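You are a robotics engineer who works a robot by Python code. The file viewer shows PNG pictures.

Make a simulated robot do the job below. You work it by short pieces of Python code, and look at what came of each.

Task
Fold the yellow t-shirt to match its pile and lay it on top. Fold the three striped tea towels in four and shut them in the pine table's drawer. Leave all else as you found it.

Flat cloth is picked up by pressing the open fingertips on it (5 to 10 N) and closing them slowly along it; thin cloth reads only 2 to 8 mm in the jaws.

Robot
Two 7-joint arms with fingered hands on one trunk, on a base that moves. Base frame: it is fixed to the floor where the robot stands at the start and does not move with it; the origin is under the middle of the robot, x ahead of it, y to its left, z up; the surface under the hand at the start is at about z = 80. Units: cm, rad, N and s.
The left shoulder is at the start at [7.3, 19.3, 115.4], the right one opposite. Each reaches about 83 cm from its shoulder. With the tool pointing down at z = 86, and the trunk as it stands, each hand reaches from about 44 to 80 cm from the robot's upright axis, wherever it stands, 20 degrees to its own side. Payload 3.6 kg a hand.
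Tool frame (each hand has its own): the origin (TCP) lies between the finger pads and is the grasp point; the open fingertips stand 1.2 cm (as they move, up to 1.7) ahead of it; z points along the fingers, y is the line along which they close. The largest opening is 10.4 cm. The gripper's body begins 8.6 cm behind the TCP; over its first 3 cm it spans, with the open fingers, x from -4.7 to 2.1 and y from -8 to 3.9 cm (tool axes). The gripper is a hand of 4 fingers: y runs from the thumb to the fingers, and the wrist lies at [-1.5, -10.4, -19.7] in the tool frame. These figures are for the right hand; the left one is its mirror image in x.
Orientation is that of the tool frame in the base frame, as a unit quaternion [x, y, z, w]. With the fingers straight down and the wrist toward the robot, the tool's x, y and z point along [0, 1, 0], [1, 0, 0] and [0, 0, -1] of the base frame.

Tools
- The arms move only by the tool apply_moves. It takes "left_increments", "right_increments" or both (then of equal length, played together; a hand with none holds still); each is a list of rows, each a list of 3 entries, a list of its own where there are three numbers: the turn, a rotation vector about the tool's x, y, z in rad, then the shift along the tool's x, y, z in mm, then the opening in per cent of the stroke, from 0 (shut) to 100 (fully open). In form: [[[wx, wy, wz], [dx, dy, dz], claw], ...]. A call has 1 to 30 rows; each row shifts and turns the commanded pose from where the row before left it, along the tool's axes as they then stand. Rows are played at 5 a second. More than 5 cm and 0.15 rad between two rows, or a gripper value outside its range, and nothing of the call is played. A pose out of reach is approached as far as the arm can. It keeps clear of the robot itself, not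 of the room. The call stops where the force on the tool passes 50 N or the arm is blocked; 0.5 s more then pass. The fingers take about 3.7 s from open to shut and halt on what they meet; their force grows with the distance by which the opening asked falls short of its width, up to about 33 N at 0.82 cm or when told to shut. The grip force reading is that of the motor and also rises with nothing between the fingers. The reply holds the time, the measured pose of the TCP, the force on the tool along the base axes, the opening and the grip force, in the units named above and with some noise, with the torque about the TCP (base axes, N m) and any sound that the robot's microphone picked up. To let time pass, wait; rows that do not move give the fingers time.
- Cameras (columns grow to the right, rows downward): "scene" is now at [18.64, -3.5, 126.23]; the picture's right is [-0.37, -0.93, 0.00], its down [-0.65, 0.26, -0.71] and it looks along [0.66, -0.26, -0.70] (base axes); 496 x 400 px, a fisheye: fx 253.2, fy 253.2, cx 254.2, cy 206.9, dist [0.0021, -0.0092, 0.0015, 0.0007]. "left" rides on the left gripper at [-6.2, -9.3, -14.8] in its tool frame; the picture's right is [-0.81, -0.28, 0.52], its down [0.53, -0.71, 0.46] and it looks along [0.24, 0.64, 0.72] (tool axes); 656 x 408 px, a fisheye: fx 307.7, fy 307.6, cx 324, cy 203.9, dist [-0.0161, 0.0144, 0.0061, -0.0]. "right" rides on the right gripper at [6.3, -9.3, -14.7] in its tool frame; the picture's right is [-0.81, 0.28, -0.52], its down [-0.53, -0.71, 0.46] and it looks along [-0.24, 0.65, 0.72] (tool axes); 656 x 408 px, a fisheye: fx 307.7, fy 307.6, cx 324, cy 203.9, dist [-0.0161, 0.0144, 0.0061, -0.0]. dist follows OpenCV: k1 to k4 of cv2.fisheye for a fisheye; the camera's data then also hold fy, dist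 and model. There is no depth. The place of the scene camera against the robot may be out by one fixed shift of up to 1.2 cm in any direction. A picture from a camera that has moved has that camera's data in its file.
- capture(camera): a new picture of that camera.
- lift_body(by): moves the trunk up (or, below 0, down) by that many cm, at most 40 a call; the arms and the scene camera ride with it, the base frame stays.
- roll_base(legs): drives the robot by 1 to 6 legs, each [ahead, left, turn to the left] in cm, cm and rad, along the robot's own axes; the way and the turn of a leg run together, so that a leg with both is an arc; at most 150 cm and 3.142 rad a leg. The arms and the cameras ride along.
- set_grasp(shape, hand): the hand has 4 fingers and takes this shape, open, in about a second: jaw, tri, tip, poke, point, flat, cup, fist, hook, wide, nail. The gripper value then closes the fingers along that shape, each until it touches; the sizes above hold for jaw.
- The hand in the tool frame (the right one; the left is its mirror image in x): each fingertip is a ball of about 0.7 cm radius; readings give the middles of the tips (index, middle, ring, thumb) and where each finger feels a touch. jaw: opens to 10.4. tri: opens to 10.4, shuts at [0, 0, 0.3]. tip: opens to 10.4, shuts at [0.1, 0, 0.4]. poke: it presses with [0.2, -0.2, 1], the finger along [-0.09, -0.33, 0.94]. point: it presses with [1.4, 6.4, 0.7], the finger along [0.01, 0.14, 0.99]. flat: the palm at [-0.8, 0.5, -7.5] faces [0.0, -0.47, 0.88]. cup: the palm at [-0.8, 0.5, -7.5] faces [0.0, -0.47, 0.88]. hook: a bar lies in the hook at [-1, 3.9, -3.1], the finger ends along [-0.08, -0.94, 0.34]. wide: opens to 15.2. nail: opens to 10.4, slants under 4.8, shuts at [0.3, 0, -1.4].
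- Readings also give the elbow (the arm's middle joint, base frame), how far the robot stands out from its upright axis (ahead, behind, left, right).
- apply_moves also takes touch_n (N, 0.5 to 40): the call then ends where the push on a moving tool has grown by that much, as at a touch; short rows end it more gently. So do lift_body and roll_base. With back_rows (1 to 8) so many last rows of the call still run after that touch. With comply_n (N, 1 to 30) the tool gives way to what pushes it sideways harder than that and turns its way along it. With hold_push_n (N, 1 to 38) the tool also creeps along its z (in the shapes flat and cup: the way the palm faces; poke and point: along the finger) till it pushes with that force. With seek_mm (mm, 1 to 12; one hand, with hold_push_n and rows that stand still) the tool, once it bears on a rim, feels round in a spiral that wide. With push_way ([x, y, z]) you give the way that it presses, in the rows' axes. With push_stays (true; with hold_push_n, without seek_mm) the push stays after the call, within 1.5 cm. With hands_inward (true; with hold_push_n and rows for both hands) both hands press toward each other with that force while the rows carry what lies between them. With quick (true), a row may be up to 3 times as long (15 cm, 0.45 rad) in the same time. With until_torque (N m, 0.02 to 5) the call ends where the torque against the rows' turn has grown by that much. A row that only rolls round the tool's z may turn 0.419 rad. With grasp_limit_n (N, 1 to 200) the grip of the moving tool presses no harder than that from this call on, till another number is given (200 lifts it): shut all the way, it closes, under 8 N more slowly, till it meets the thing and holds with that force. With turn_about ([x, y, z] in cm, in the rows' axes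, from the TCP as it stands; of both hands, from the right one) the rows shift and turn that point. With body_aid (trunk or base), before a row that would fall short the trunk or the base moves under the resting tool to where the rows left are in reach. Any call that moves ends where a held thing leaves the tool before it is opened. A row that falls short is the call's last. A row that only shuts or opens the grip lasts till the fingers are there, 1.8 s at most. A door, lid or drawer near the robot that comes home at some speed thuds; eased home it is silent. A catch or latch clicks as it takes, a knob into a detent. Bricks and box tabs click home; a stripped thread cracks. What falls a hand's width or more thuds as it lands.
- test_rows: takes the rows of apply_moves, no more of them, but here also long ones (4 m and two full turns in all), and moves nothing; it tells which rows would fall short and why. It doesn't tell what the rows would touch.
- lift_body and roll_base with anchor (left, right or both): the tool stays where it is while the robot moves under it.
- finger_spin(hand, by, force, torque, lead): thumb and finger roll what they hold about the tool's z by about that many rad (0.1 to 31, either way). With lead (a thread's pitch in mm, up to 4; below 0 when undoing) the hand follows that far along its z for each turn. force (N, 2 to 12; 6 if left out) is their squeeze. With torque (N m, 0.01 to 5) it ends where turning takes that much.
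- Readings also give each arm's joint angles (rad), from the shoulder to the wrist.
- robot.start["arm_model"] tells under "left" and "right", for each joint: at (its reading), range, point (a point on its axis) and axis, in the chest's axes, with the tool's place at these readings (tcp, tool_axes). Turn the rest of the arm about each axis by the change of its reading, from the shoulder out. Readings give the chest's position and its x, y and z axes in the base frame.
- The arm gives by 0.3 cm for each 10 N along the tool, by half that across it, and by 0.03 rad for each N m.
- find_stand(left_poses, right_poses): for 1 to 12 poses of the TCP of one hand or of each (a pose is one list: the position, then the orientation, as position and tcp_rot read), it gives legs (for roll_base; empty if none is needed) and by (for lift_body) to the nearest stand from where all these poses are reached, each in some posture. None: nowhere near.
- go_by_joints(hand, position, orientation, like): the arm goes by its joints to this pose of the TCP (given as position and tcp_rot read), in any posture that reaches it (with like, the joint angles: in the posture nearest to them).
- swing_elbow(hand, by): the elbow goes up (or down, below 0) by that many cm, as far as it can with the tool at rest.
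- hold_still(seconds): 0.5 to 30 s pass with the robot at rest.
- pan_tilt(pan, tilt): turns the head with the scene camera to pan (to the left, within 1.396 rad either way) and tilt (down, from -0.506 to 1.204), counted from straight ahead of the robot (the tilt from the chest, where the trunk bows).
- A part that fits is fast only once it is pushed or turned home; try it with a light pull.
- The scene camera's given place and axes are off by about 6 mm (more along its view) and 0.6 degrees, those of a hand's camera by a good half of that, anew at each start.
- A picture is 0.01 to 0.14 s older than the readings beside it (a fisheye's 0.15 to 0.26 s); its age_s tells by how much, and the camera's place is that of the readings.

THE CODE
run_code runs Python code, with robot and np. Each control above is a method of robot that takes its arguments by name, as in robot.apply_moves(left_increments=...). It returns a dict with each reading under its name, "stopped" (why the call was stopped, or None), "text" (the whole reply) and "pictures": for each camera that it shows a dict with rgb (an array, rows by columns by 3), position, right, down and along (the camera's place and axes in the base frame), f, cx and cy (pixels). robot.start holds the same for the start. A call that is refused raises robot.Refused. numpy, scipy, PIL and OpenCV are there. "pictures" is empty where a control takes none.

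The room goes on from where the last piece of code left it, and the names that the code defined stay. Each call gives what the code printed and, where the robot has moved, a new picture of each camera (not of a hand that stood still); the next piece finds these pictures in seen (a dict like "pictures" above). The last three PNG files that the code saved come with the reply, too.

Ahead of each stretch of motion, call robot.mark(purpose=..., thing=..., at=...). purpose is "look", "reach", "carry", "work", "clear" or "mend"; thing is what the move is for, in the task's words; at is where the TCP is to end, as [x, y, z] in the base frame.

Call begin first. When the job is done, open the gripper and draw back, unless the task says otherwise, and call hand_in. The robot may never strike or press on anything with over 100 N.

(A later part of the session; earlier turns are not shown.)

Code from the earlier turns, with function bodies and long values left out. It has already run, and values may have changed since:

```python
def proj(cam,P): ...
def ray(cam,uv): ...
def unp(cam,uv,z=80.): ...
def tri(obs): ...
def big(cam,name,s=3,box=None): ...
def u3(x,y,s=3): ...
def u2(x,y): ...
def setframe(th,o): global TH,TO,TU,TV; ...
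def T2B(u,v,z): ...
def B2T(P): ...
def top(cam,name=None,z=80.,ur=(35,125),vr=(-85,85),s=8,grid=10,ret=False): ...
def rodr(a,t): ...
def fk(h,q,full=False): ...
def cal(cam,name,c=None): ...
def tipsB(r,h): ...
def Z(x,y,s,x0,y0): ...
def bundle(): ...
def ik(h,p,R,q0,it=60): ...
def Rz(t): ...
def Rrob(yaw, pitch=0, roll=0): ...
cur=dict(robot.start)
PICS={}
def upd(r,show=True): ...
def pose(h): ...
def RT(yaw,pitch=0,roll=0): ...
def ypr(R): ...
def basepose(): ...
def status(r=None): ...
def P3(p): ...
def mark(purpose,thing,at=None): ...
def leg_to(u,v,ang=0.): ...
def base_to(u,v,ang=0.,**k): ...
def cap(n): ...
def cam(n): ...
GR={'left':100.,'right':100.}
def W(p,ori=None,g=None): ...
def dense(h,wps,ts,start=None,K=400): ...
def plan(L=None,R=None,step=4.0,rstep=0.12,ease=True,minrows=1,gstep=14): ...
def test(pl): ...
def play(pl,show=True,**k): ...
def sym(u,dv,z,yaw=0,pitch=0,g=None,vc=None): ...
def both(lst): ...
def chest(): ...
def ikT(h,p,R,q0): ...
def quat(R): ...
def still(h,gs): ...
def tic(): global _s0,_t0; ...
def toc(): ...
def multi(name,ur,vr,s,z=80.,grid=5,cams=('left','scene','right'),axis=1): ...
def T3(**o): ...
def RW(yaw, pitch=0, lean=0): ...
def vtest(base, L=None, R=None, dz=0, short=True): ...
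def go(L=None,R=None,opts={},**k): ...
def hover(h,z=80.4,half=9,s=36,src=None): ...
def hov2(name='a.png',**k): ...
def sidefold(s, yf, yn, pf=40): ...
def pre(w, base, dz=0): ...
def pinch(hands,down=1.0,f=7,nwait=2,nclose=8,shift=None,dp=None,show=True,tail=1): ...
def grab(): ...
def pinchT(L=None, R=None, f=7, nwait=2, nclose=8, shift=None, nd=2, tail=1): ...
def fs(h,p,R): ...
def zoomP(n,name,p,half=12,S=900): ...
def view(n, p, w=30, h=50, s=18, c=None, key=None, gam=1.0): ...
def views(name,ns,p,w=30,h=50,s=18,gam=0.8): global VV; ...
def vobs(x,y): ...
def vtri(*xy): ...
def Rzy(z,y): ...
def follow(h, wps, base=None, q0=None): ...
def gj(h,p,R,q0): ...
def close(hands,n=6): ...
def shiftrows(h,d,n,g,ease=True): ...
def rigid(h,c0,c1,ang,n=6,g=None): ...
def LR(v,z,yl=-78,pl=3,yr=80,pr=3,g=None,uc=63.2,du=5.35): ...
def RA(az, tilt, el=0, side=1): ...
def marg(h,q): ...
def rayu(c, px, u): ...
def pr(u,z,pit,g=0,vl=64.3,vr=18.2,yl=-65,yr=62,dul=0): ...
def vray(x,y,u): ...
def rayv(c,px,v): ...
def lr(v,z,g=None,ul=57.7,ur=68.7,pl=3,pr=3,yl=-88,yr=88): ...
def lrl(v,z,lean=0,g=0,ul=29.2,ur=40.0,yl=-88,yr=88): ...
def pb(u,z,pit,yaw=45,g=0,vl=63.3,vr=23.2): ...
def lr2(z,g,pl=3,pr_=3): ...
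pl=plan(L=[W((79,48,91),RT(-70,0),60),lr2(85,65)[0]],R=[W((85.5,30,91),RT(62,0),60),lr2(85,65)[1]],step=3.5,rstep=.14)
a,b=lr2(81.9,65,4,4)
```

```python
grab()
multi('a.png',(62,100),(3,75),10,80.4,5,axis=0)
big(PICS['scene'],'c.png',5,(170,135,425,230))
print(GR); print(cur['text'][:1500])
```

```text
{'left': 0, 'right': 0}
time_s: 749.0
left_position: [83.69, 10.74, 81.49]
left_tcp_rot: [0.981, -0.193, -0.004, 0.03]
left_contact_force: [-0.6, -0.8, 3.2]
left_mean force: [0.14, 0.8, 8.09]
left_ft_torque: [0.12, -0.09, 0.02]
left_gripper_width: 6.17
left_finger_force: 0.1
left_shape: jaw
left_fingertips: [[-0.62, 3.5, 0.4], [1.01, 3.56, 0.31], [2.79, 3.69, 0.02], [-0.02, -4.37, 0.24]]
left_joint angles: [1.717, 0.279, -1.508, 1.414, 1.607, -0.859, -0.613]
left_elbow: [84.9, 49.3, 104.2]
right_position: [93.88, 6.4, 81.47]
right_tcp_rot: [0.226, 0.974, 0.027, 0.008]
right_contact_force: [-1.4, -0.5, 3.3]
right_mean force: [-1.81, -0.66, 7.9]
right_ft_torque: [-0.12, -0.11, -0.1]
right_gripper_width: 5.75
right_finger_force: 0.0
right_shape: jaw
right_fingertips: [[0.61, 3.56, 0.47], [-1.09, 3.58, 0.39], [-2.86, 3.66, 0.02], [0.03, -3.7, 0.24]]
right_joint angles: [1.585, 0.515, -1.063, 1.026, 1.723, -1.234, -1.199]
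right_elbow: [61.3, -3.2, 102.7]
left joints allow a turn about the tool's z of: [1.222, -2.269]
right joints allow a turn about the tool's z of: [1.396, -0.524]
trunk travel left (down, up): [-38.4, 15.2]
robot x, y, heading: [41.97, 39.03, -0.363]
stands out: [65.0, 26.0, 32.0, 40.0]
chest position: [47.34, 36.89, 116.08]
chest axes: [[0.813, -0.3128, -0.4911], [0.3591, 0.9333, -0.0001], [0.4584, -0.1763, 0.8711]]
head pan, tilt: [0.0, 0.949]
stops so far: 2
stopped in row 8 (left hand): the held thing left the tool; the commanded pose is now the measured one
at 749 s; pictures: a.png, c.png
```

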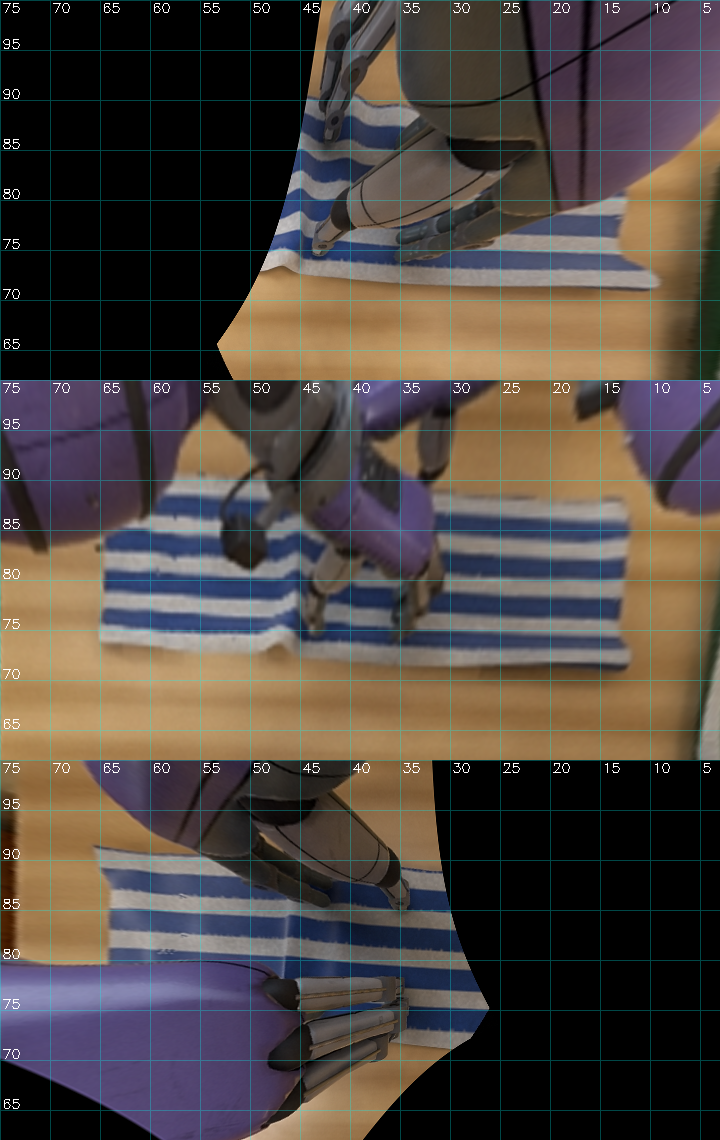

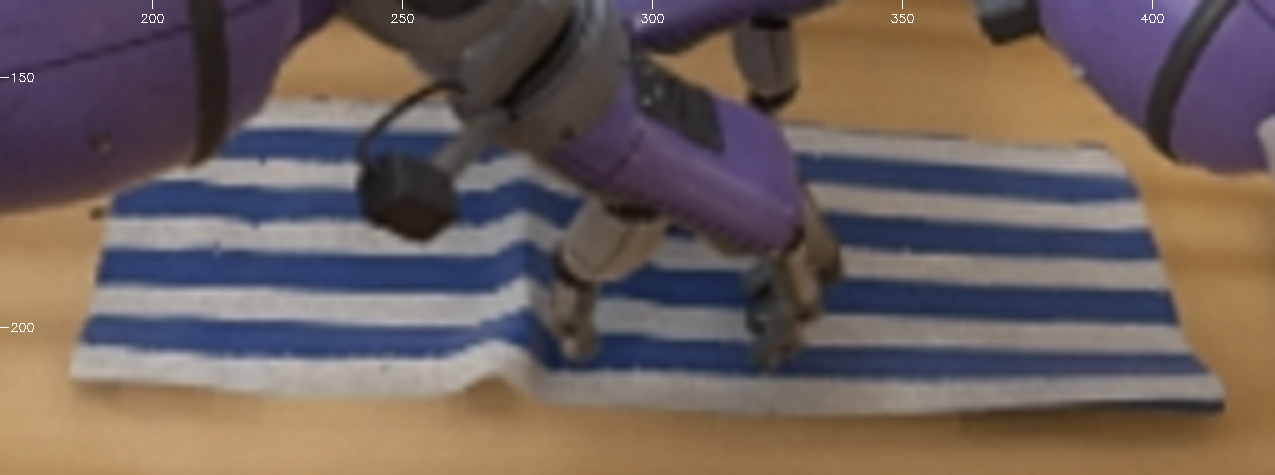

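```python
tic()
gs=[56,56]+[round(56*(1-(i+1)/12),1) for i in range(12)]+[0]
r=play({**still('left',gs),**still('right',gs)},hold_push_n=8)
for h in ['left','right']: print(cur[h+'_fingertips'])
toc()
```

```text
L [74.8 39.2 81.2] ypr [-92.   4.   0.] w 1.46 gf 11.9 F [0.3 0.4 8.2] q [1.7, 0.28, -1.5, 1.4, 1.61, -0.86, -0.63] elb [ 62.  76. 104.]
  R [85.8 38.8 81.1] ypr [84.  4. -0.] w 1.34 gf 11.9 F [-1.6  1.   8.9] q [1.57, 0.51, -1.05, 1.01, 1.73, -1.23, -1.22] elb [ 59.  18. 102.]
  base [ 2.5787e+01  5.1185e+01 -8.0000e-03] t 757.2 chest [ 31.5  51.1 116.1]
[[-0.62, 1.61, 0.37], [1.1, 1.37, 0.27], [2.79, 1.01, 0.1], [-0.09, -0.69, 0.2]]
[[0.57, 1.08, 0.25], [-1.17, 1.26, 0.34], [-2.75, 0.89, 0.0], [0.07, -0.63, 0.06]]
wall 39 s for sim 8.2 s; now 12:15
at 757 s; pictures: scene, right, left
```

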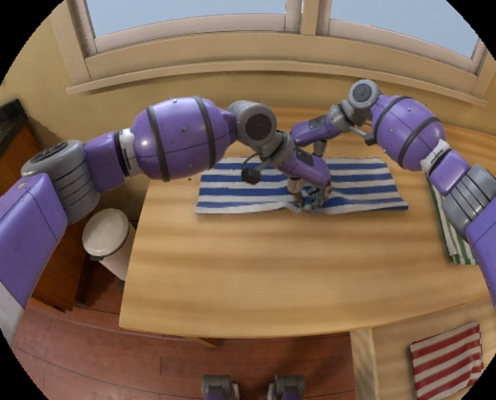

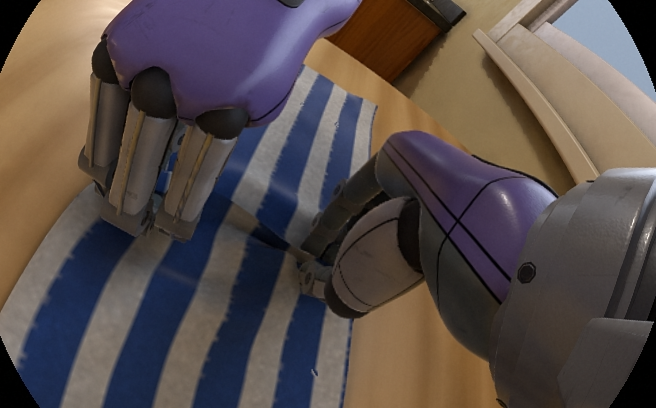

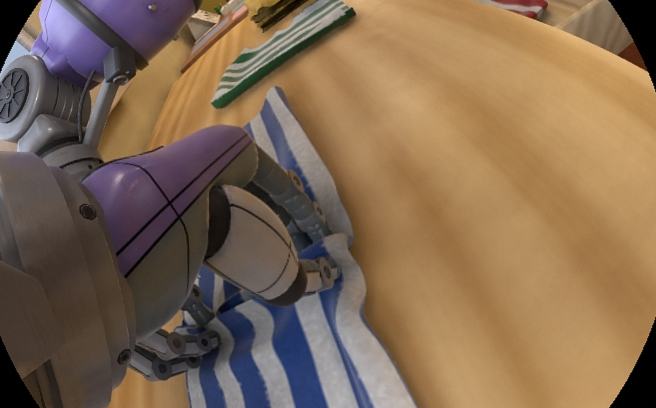

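```python
tic()
mark('carry','blue striped tea towel',(74,40,109))
r=go(**both([lr2(85,0),lr2(95,0,2,2),lrl(40,109,0,0,73.5,84.6)]),step=2.6)
toc()
```

```text
L [ 73.6  39.9 108.6] ypr [-88.  -0.  -0.] w 1.29 gf 12.0 F [ 1.8  0.3 -0.1] q [2.19, 0.28, -1.29, 1.52, 1.82, -1.26, -0.26] elb [ 64.  76. 119.]
  R [ 84.7  40.1 108.6] ypr [88. -0.  0.] w 0.7 gf 12.4 F [-2.9 -0.8  0.1] q [2.06, 0.48, -1.0, 1.09, 1.8, -1.66, -0.86] elb [ 62.  19. 116.]
  base [ 2.5787e+01  5.1185e+01 -8.0000e-03] t 760.1 chest [ 31.6  51.1 116.2]
wall 12 s for sim 2.9 s; now 12:15
at 760 s; pictures: scene, right, left
```

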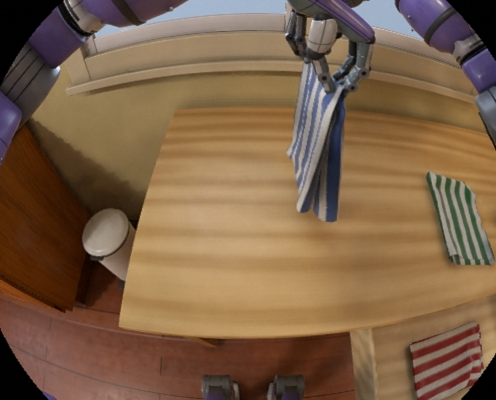

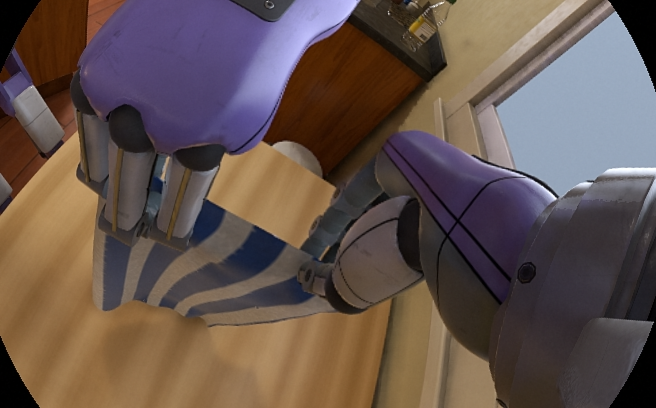

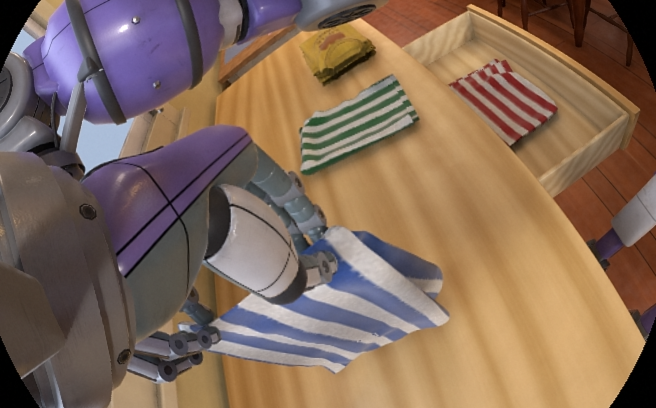

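```python
grab()
big(PICS['scene'],'c.png',5,(260,40,390,235))
big(PICS['left'],'a.png',3,(130,190,480,400))
big(PICS['right'],'b.png',3,(70,150,420,350))
print(cur['left_fingertips'],cur['right_fingertips'])
```

```text
[[-0.56, 1.19, 0.31], [1.12, 1.24, 0.28], [2.82, 1.1, 0.01], [-0.17, -0.47, 0.01]] [[0.5, 1.03, 0.36], [-1.04, 1.1, 0.3], [-2.8, 0.65, 0.01], [0.08, -0.58, 0.1]]
at 760 s; pictures: c.png, a.png, b.png
```

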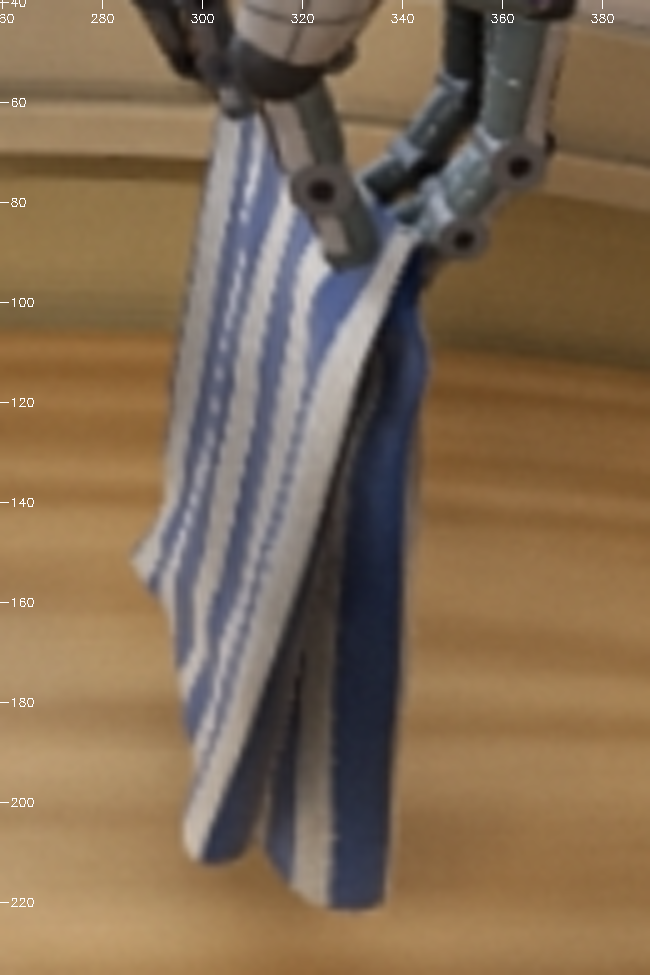

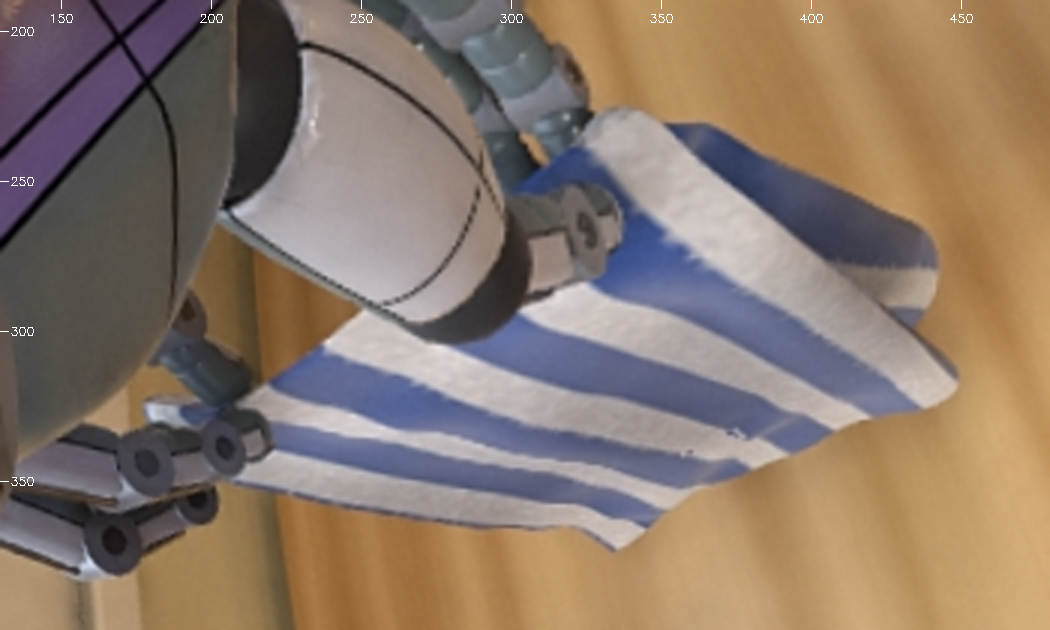

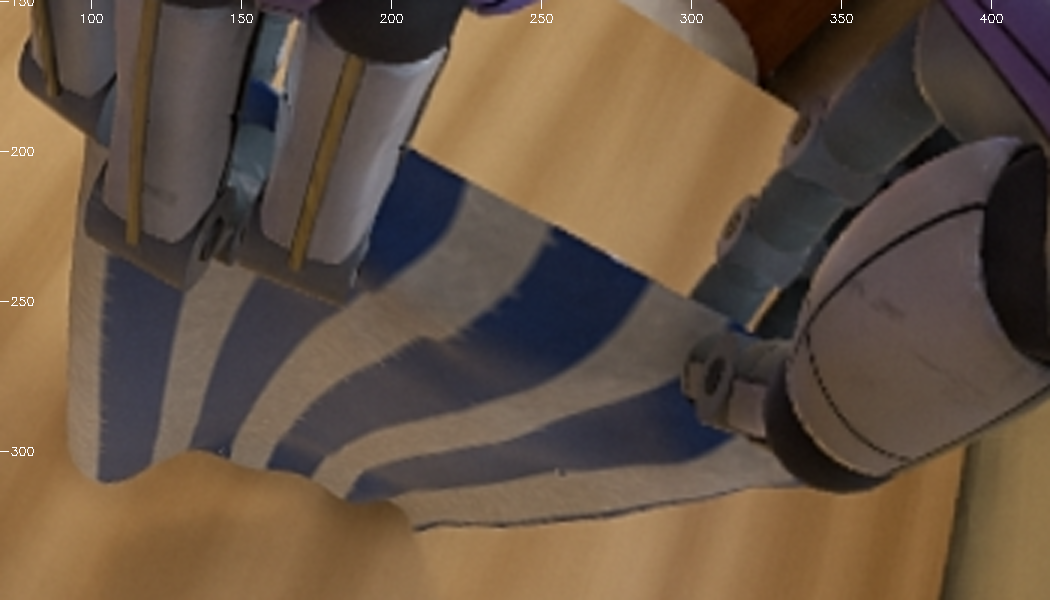

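```python
tic()
u0,v0,a0=basepose()
l1=leg_to(-3,49,0); 
l2=[-12+3,4-49,0]
print(l1,l2)
mark('carry','blue striped tea towel',(35.8,-7,109))
r=upd(robot.roll_base(legs=[l1,l2]))
toc()
```

```text
[-28.777678811701765, -2.299844720488012, 0.008000000000000007] [-9, -45, 0]
  L [ 35.   -6.9 108.6] ypr [-89.  -0.  -0.] w 1.29 gf 12.1 F [ 2.   0.1 -0.4] q [2.19, 0.28, -1.29, 1.52, 1.82, -1.26, -0.26] elb [ 26.  29. 119.]
  R [ 46.1  -6.9 108.6] ypr [87. -0.  0.] w 0.7 gf 12.1 F [-3.1 -0.9  0.5] q [2.06, 0.48, -1.0, 1.08, 1.8, -1.66, -0.86] elb [ 23. -27. 116.]
  base [-12.66    4.692  -0.022] t 767.0 chest [ -6.9   4.7 116.2]
wall 23 s for sim 6.9 s; now 12:16
at 767 s; pictures: scene, right, left
```

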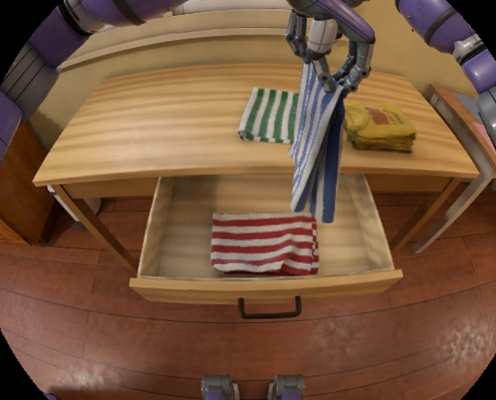

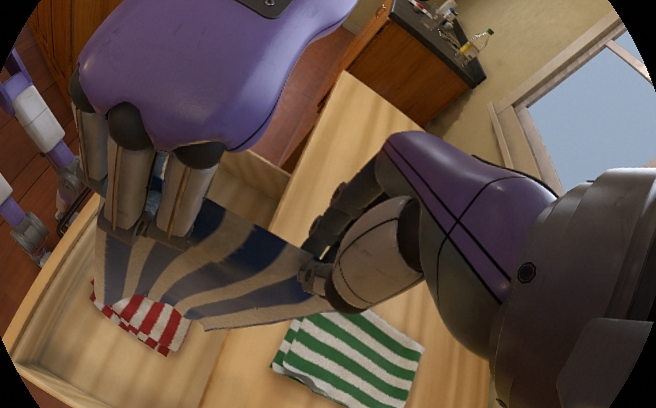

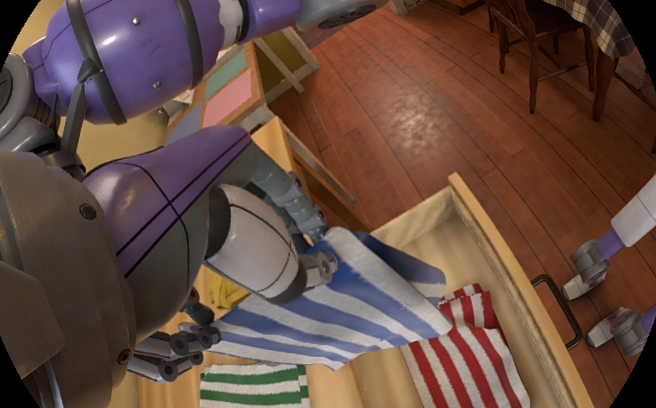

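```python
grab()
top(cam('scene'),'a.png',68.5,(15,55),(-35,35),14,5)
views('b.png',['left','scene','right'],(40,-7,85),w=26,h=26,s=18)
big(PICS['scene'],'c.png',6,(195,195,345,290))
```

```text
at 767 s; pictures: a.png, b.png, c.png
```

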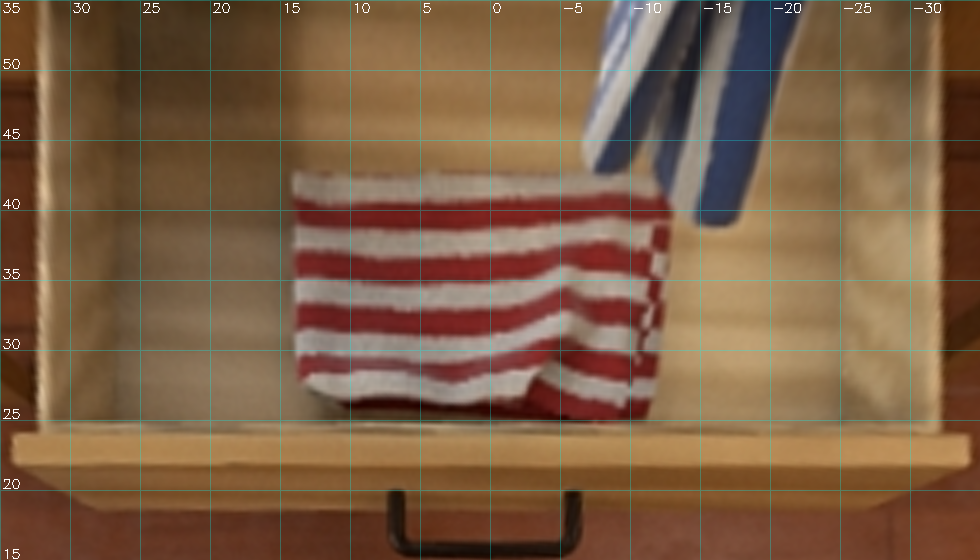

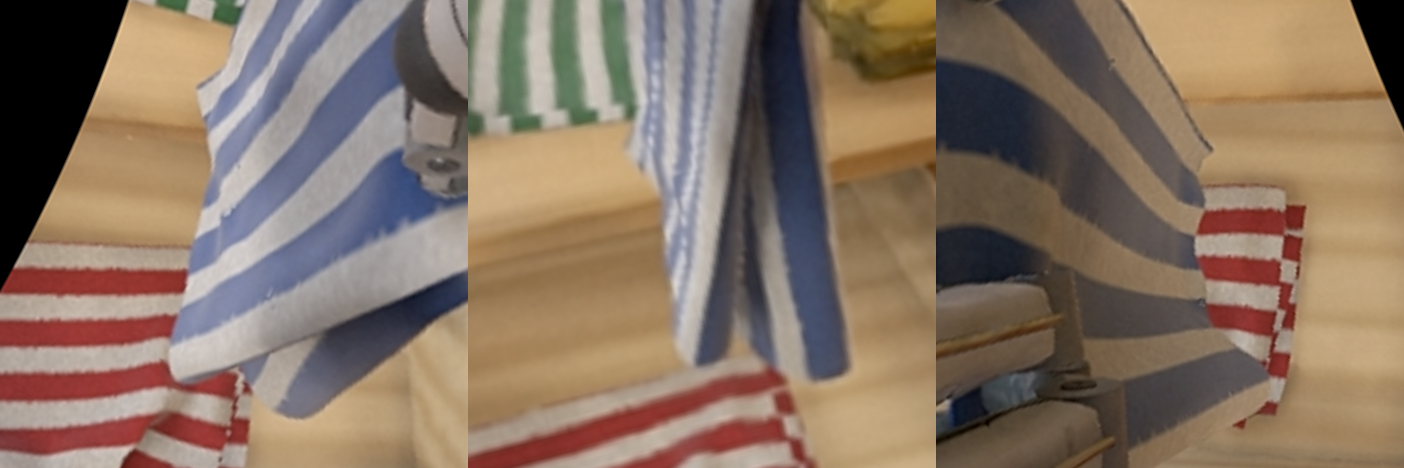

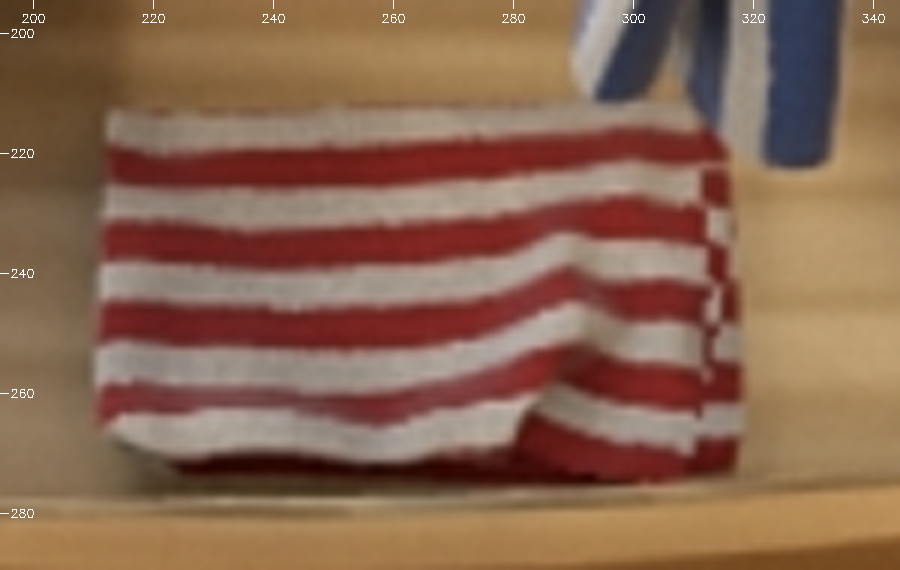

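```python
tic()
wp1=[lrl(8,106,0,0,31,41.8),lrl(19,100.5,0,0,29.2,40),lrl(21,97,0,0,29.2,40)]
wp2=[lrl(17,94.6,2,0),lrl(11,92.3,5,0),lrl(3,85.8,10,0)]
wp3=[lrl(-5,78,14,0),lrl(-10.5,73,16,0),lrl(-12.5,71.5,16,0)]
print(vtest(basepose(),**both(wp1+wp2+wp3)))
mark('carry','blue striped tea towel',(29.2,21,97))
r=go(**both(wp1),step=2.6)
toc()
```

```text
every row is in reach
  L [29.2 21.1 97. ] ypr [-88.   0.   0.] w 1.29 gf 11.7 F [ 0.1 -0.3 -0.2] q [1.81, 1.19, -1.2, 2.06, 1.94, -1.21, -0.71] elb [ 10.  52. 112.]
  R [40.  21.1 96.9] ypr [88. -0.  0.] w 0.69 gf 12.0 F [-1.4 -0.7  0.6] q [1.9, 0.01, -1.22, 1.18, 1.54, -1.24, -0.47] elb [ 25. -13. 110.]
  base [-12.666   4.679  -0.022] t 772.0 chest [ -6.9   4.7 116.2]
wall 16 s for sim 5.0 s; now 12:17
at 772 s; pictures: scene, right, left
```

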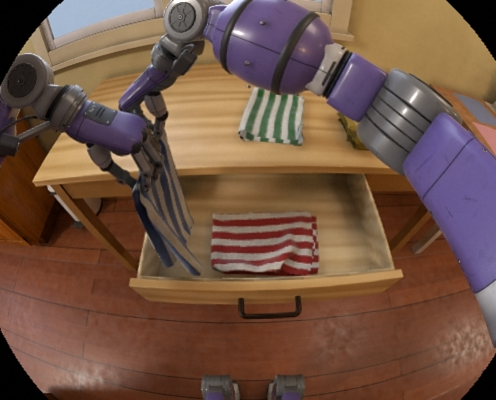

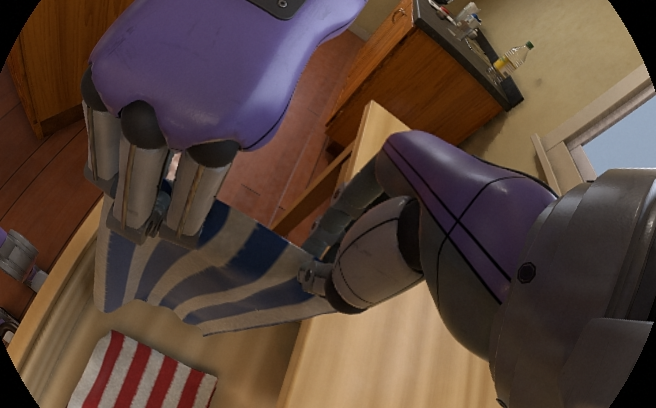

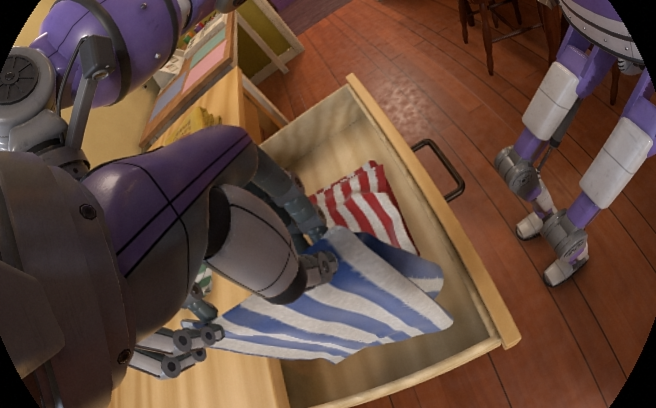

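```python
tic()
mark('carry','blue striped tea towel',(29.2,2,85.8))
wp2=[lrl(16,95.0,2,0),lrl(10,92.6,6,0),lrl(2,85.8,11,0)]
r=go(**both(wp2),step=1.8)
toc()
```

```text
L [29.2  2.  85.8] ypr [-88. -11.   0.] w 1.27 gf 12.0 F [ 0.2  0.1 -0.5] q [1.8, 0.53, -1.5, 1.92, 1.37, -1.14, -0.14] elb [ 23.  36. 107.]
  R [40.1  1.9 85.8] ypr [88. 11.  0.] w 0.69 gf 11.8 F [-1.9 -0.5  0.3] q [1.5, 0.56, -1.06, 1.48, 1.71, -1.12, -0.91] elb [ 18. -30. 101.]
  base [-12.666   4.679  -0.022] t 776.1 chest [ -6.9   4.7 116.2]
wall 18 s for sim 4.1 s; now 12:17
at 776 s; pictures: scene, right, left
```

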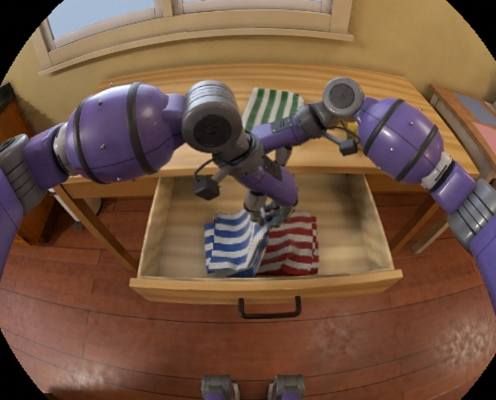

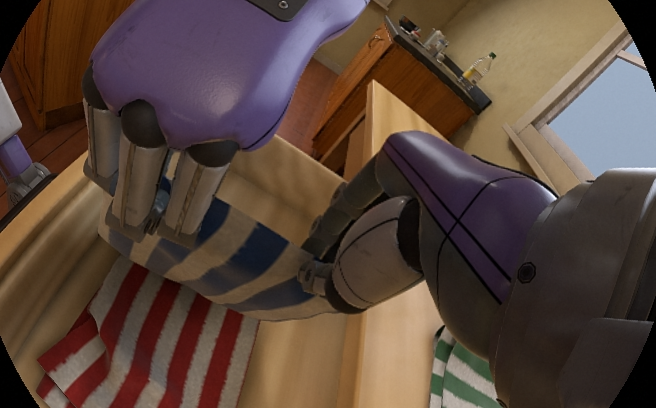

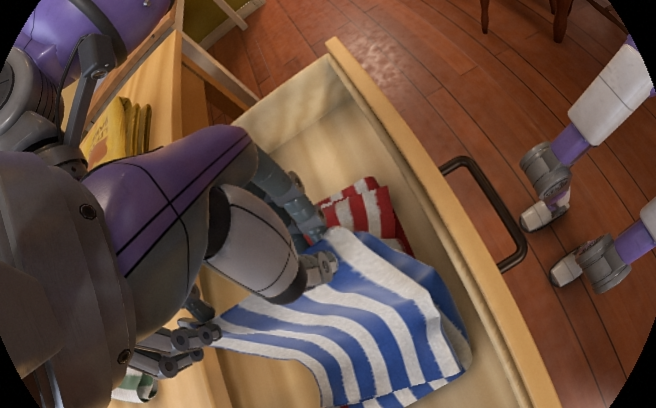

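```python
tic()
grab(); big(PICS['scene'],'c.png',6,(190,190,340,290))
mark('carry','blue striped tea towel',(29.2,-11.5,73))
wp3=[lrl(-4.5,79,14,0),lrl(-9.5,74.8,16,0),lrl(-11.3,73.2,16,0)]
r=go(**both(wp3),step=1.8)
toc()
```

```text
L [ 29.2 -11.3  73.2] ypr [-88. -16.   1.] w 1.27 gf 12.4 F [-0.2  0.  -0.4] q [1.62, 0.01, -1.64, 1.34, 1.18, -1.04, -0.15] elb [ 23.  21. 101.]
  R [ 40.  -11.3  73.3] ypr [88. 16.  1.] w 0.69 gf 12.2 F [-1.3 -0.4  0.7] q [1.28, 0.63, -0.92, 1.06, 1.94, -1.21, -1.57] elb [ 14. -32.  97.]
  base [-12.666   4.679  -0.022] t 779.7 chest [ -6.8   4.7 116.1]
wall 23 s for sim 3.6 s; now 12:18
at 780 s; pictures: scene, right, left, c.png
```

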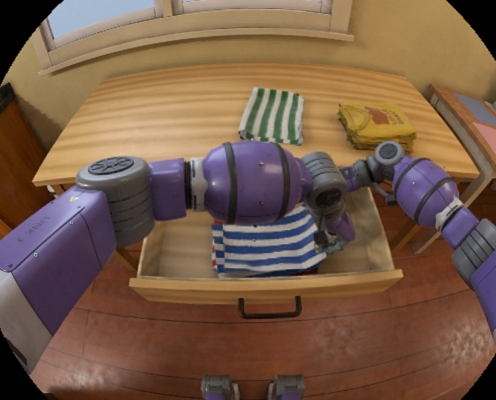

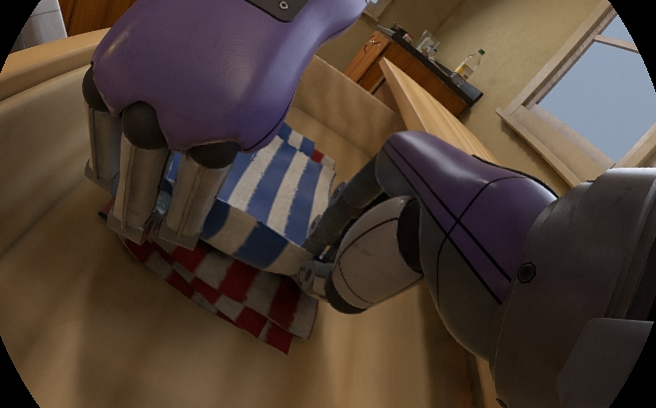

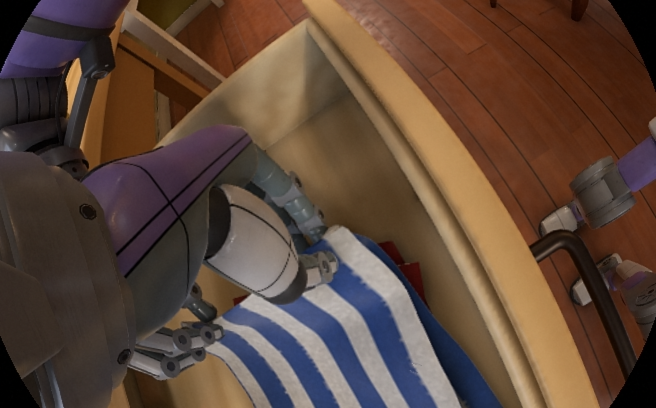

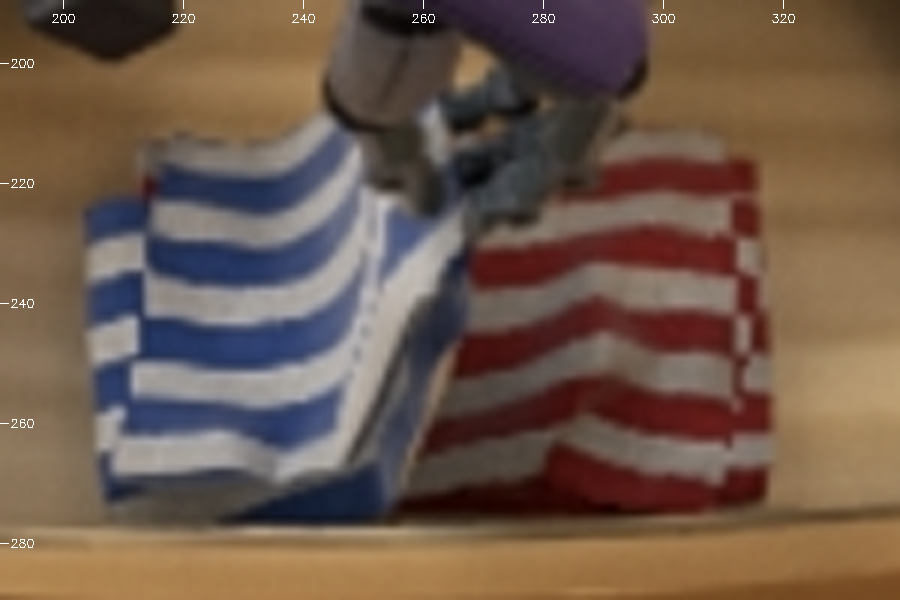

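```python
grab()
multi('a.png',(18,52),(-25,25),12,70,5,axis=0)
big(PICS['left'],'b.png',3,(130,170,500,408))
big(PICS['right'],'c.png',3,(40,150,420,400))
```

```text
at 780 s; pictures: a.png, b.png, c.png
```

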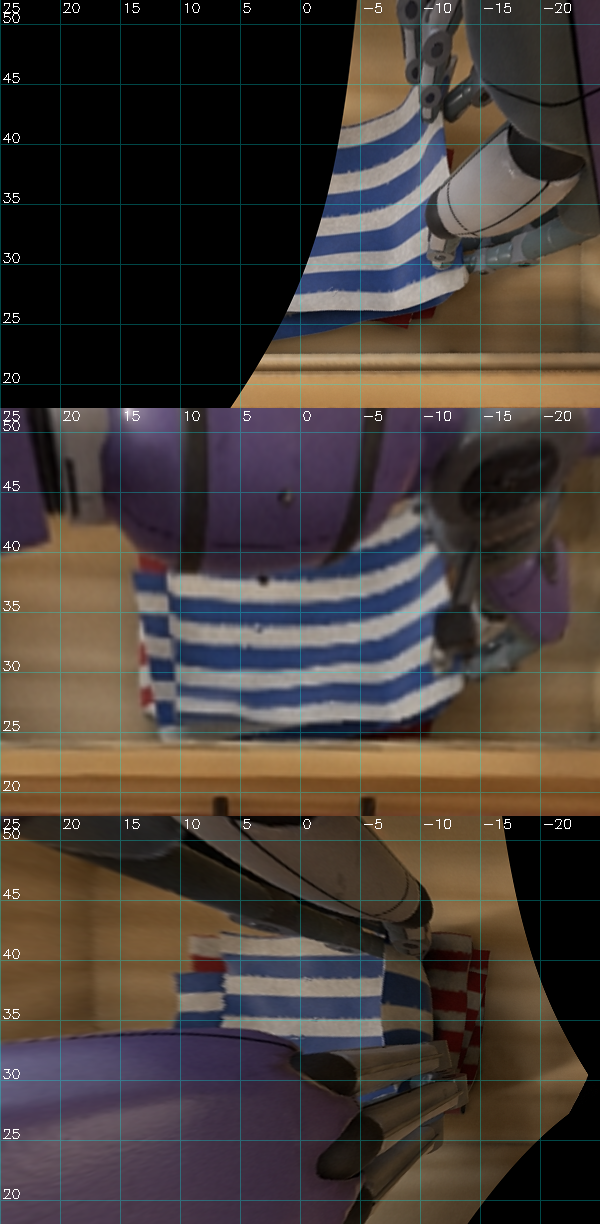

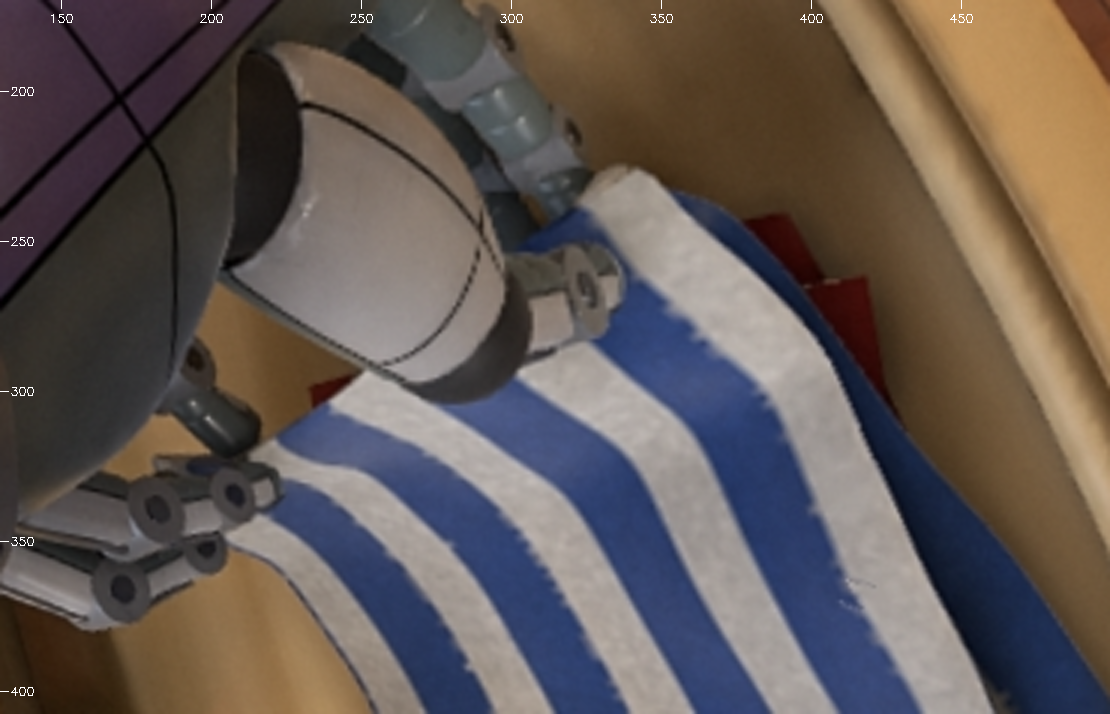

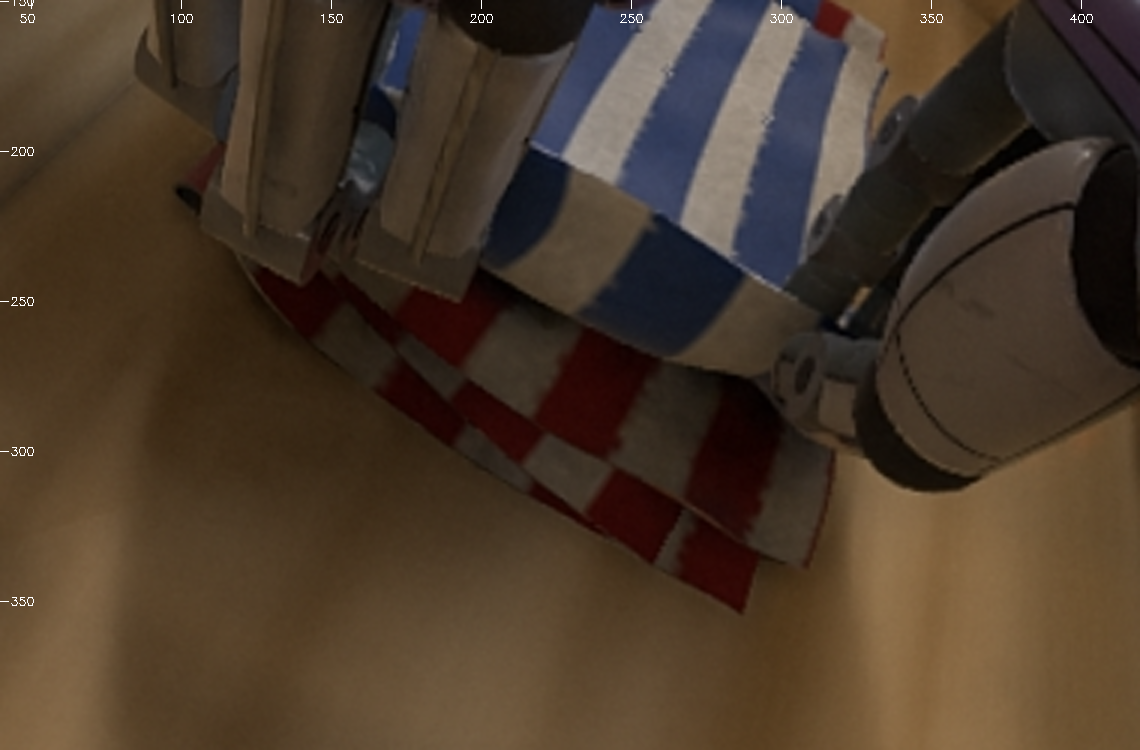

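```python
tic()
mark('carry','blue striped tea towel',(29.2,-12.3,71.4))
def l2(v,zl,zr,lean,g): return W((29.2,v,zl),RW(-88,0,lean),g),W((40,v,zr),RW(88,0,lean),g)
r=go(**both([l2(-12.3,71.6,71.1,16,0)]),step=1.0)
mark('clear','blue striped tea towel',(30,-8,92))
wp=[l2(-13.2,71.6,71.1,15,16),l2(-14.8,71.8,71.3,13,30),l2(-16.3,73.3,73,10,32),l2(-16,79,79,5,34)]
wp.append((W((32,-2,91),RW(-70,0,0),34),W((39,-19,93),RW(65,0,0),34)))
r=go(**both(wp),step=2.2,gstep=7)
toc()
```

```text
L [ 29.3 -12.4  71.7] ypr [-88. -16.   1.] w 1.27 gf 11.8 F [-0.1  0.2 -0.4] q [1.58, -0.04, -1.64, 1.26, 1.16, -1.02, -0.18] elb [ 22.  19. 100.]
  R [ 40.  -12.3  71.1] ypr [88. 16.  0.] w 0.69 gf 11.5 F [-1.4 -0.4  0.7] q [1.26, 0.6, -0.92, 0.96, 1.94, -1.23, -1.66] elb [ 14. -31.  97.]
  base [-12.666   4.679  -0.022] t 781.0 chest [ -6.9   4.7 116.2]
  L [32.  -1.9 91. ] ypr [-70.  -0.  -0.] w 3.44 gf 0.0 F [-0.1  0.2  0.1] q [1.76, 0.51, -1.34, 1.97, 1.2, -1.11, 0.22] elb [ 23.  36. 107.]
  R [ 39.1 -19.1  93. ] ypr [65.  0.  0.] w 3.54 gf 0.1 F [-0.9 -0.5  0.7] q [1.56, 1.05, -0.94, 1.69, 1.72, -1.24, -0.65] elb [ 10. -41. 108.]
  base [-12.666   4.679  -0.022] t 785.3 chest [ -6.9   4.7 116.1]
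wall 18 s for sim 5.6 s; now 12:19
at 785 s; pictures: scene, right, left
```

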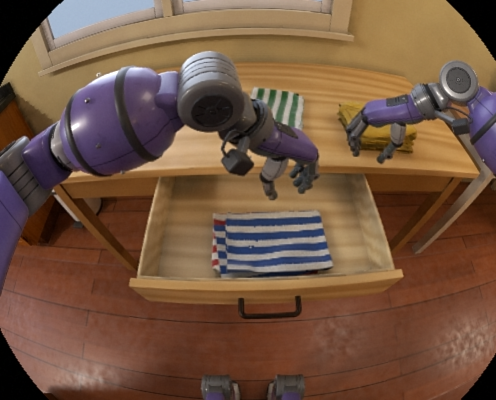

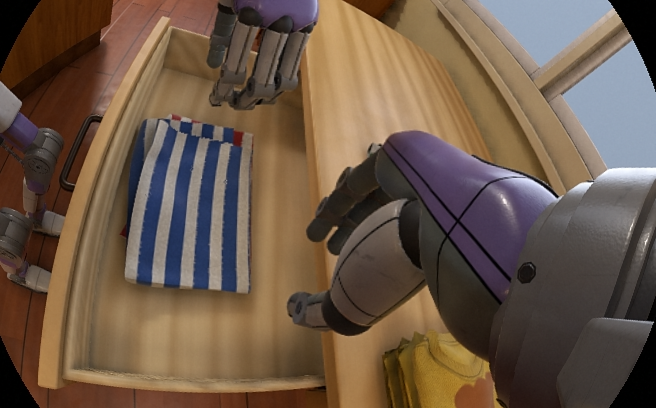

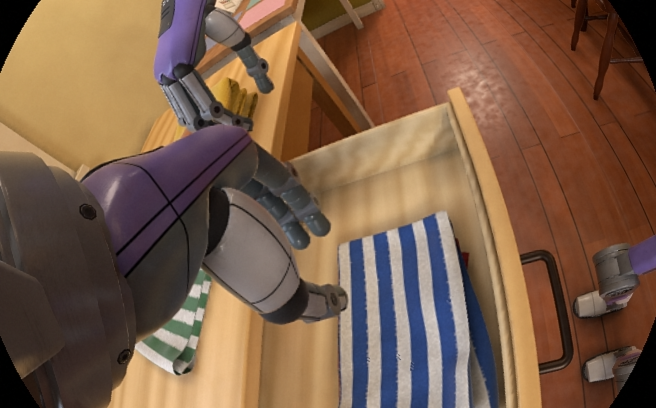

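```python
grab()
views('a.png',['left','scene','right'],(34,-2,70),w=32,h=32,s=15)
top(cam('scene'),'b.png',81,(45,95),(-25,20),14,5)
```

```text
at 785 s; pictures: a.png, b.png
```

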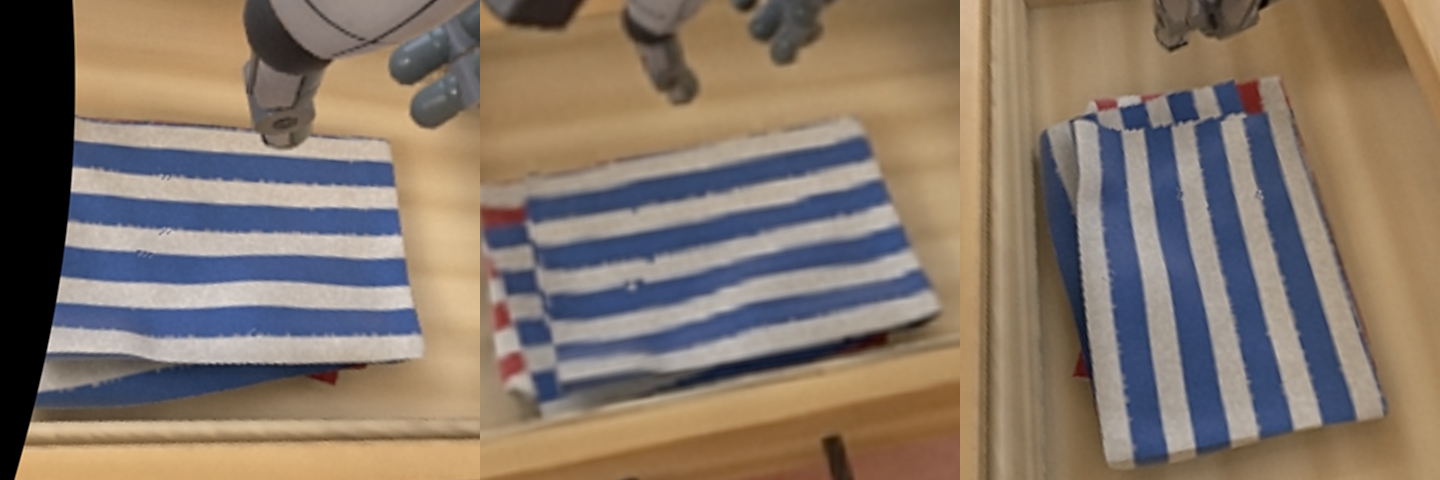

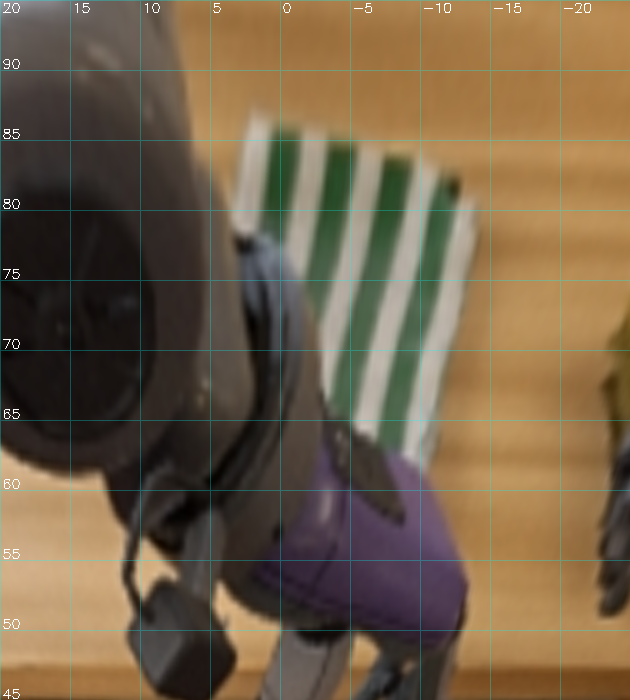

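```python
print('near right'); vtri((423,355),(940,312),(1108,465))
print('far right'); vtri((388,141),(855,118),(1386,413))
print('mark far'); vtri((166,176),(633,210),(1259,193))
print('mark near'); vtri((145,254),(632,286),(1181,194))
print('far left'); vtri((530,175),(1285,110))
print('near left'); vtri((560,385),(1075,121))
print('near left low'); vtri((542,410),(1043,132))
print('red tip'); vtri((335,384),(886,345),(1075,376))
```

```text
near right
[ 26.6 -15.2  68.6] [[1.7, -0.4], [-0.0, -0.5], [1.0, 0.2]]
far right
[ 43.6 -14.6  67.2] [[1.2, 0.1], [0.2, -0.3], [0.7, -0.2]]
mark far
[39.4  3.1 67. ] [[0.8, 1.2], [0.5, -0.5], [-0.1, 0.2]]
mark near
[33.6  4.2 66.6] [[0.2, 0.7], [0.2, -0.3], [-0.3, 0.2]]
far left
[43. 10. 68.] [[0.1, 0.2], [0.3, -0.1]]
near left
[26.4  9.8 69.8] [[-0.4, -0.8], [-1.1, 0.5]]
near left low
[24.5 10.7 68.9] [[1.7, 2.7], [3.9, -2.0]]
red tip
[24.9 -9.8 68.7] [[-2.1, -8.0], [-5.1, 0.6], [-1.0, 1.3]]
at 785 s; pictures: none, as the robot has not moved
```

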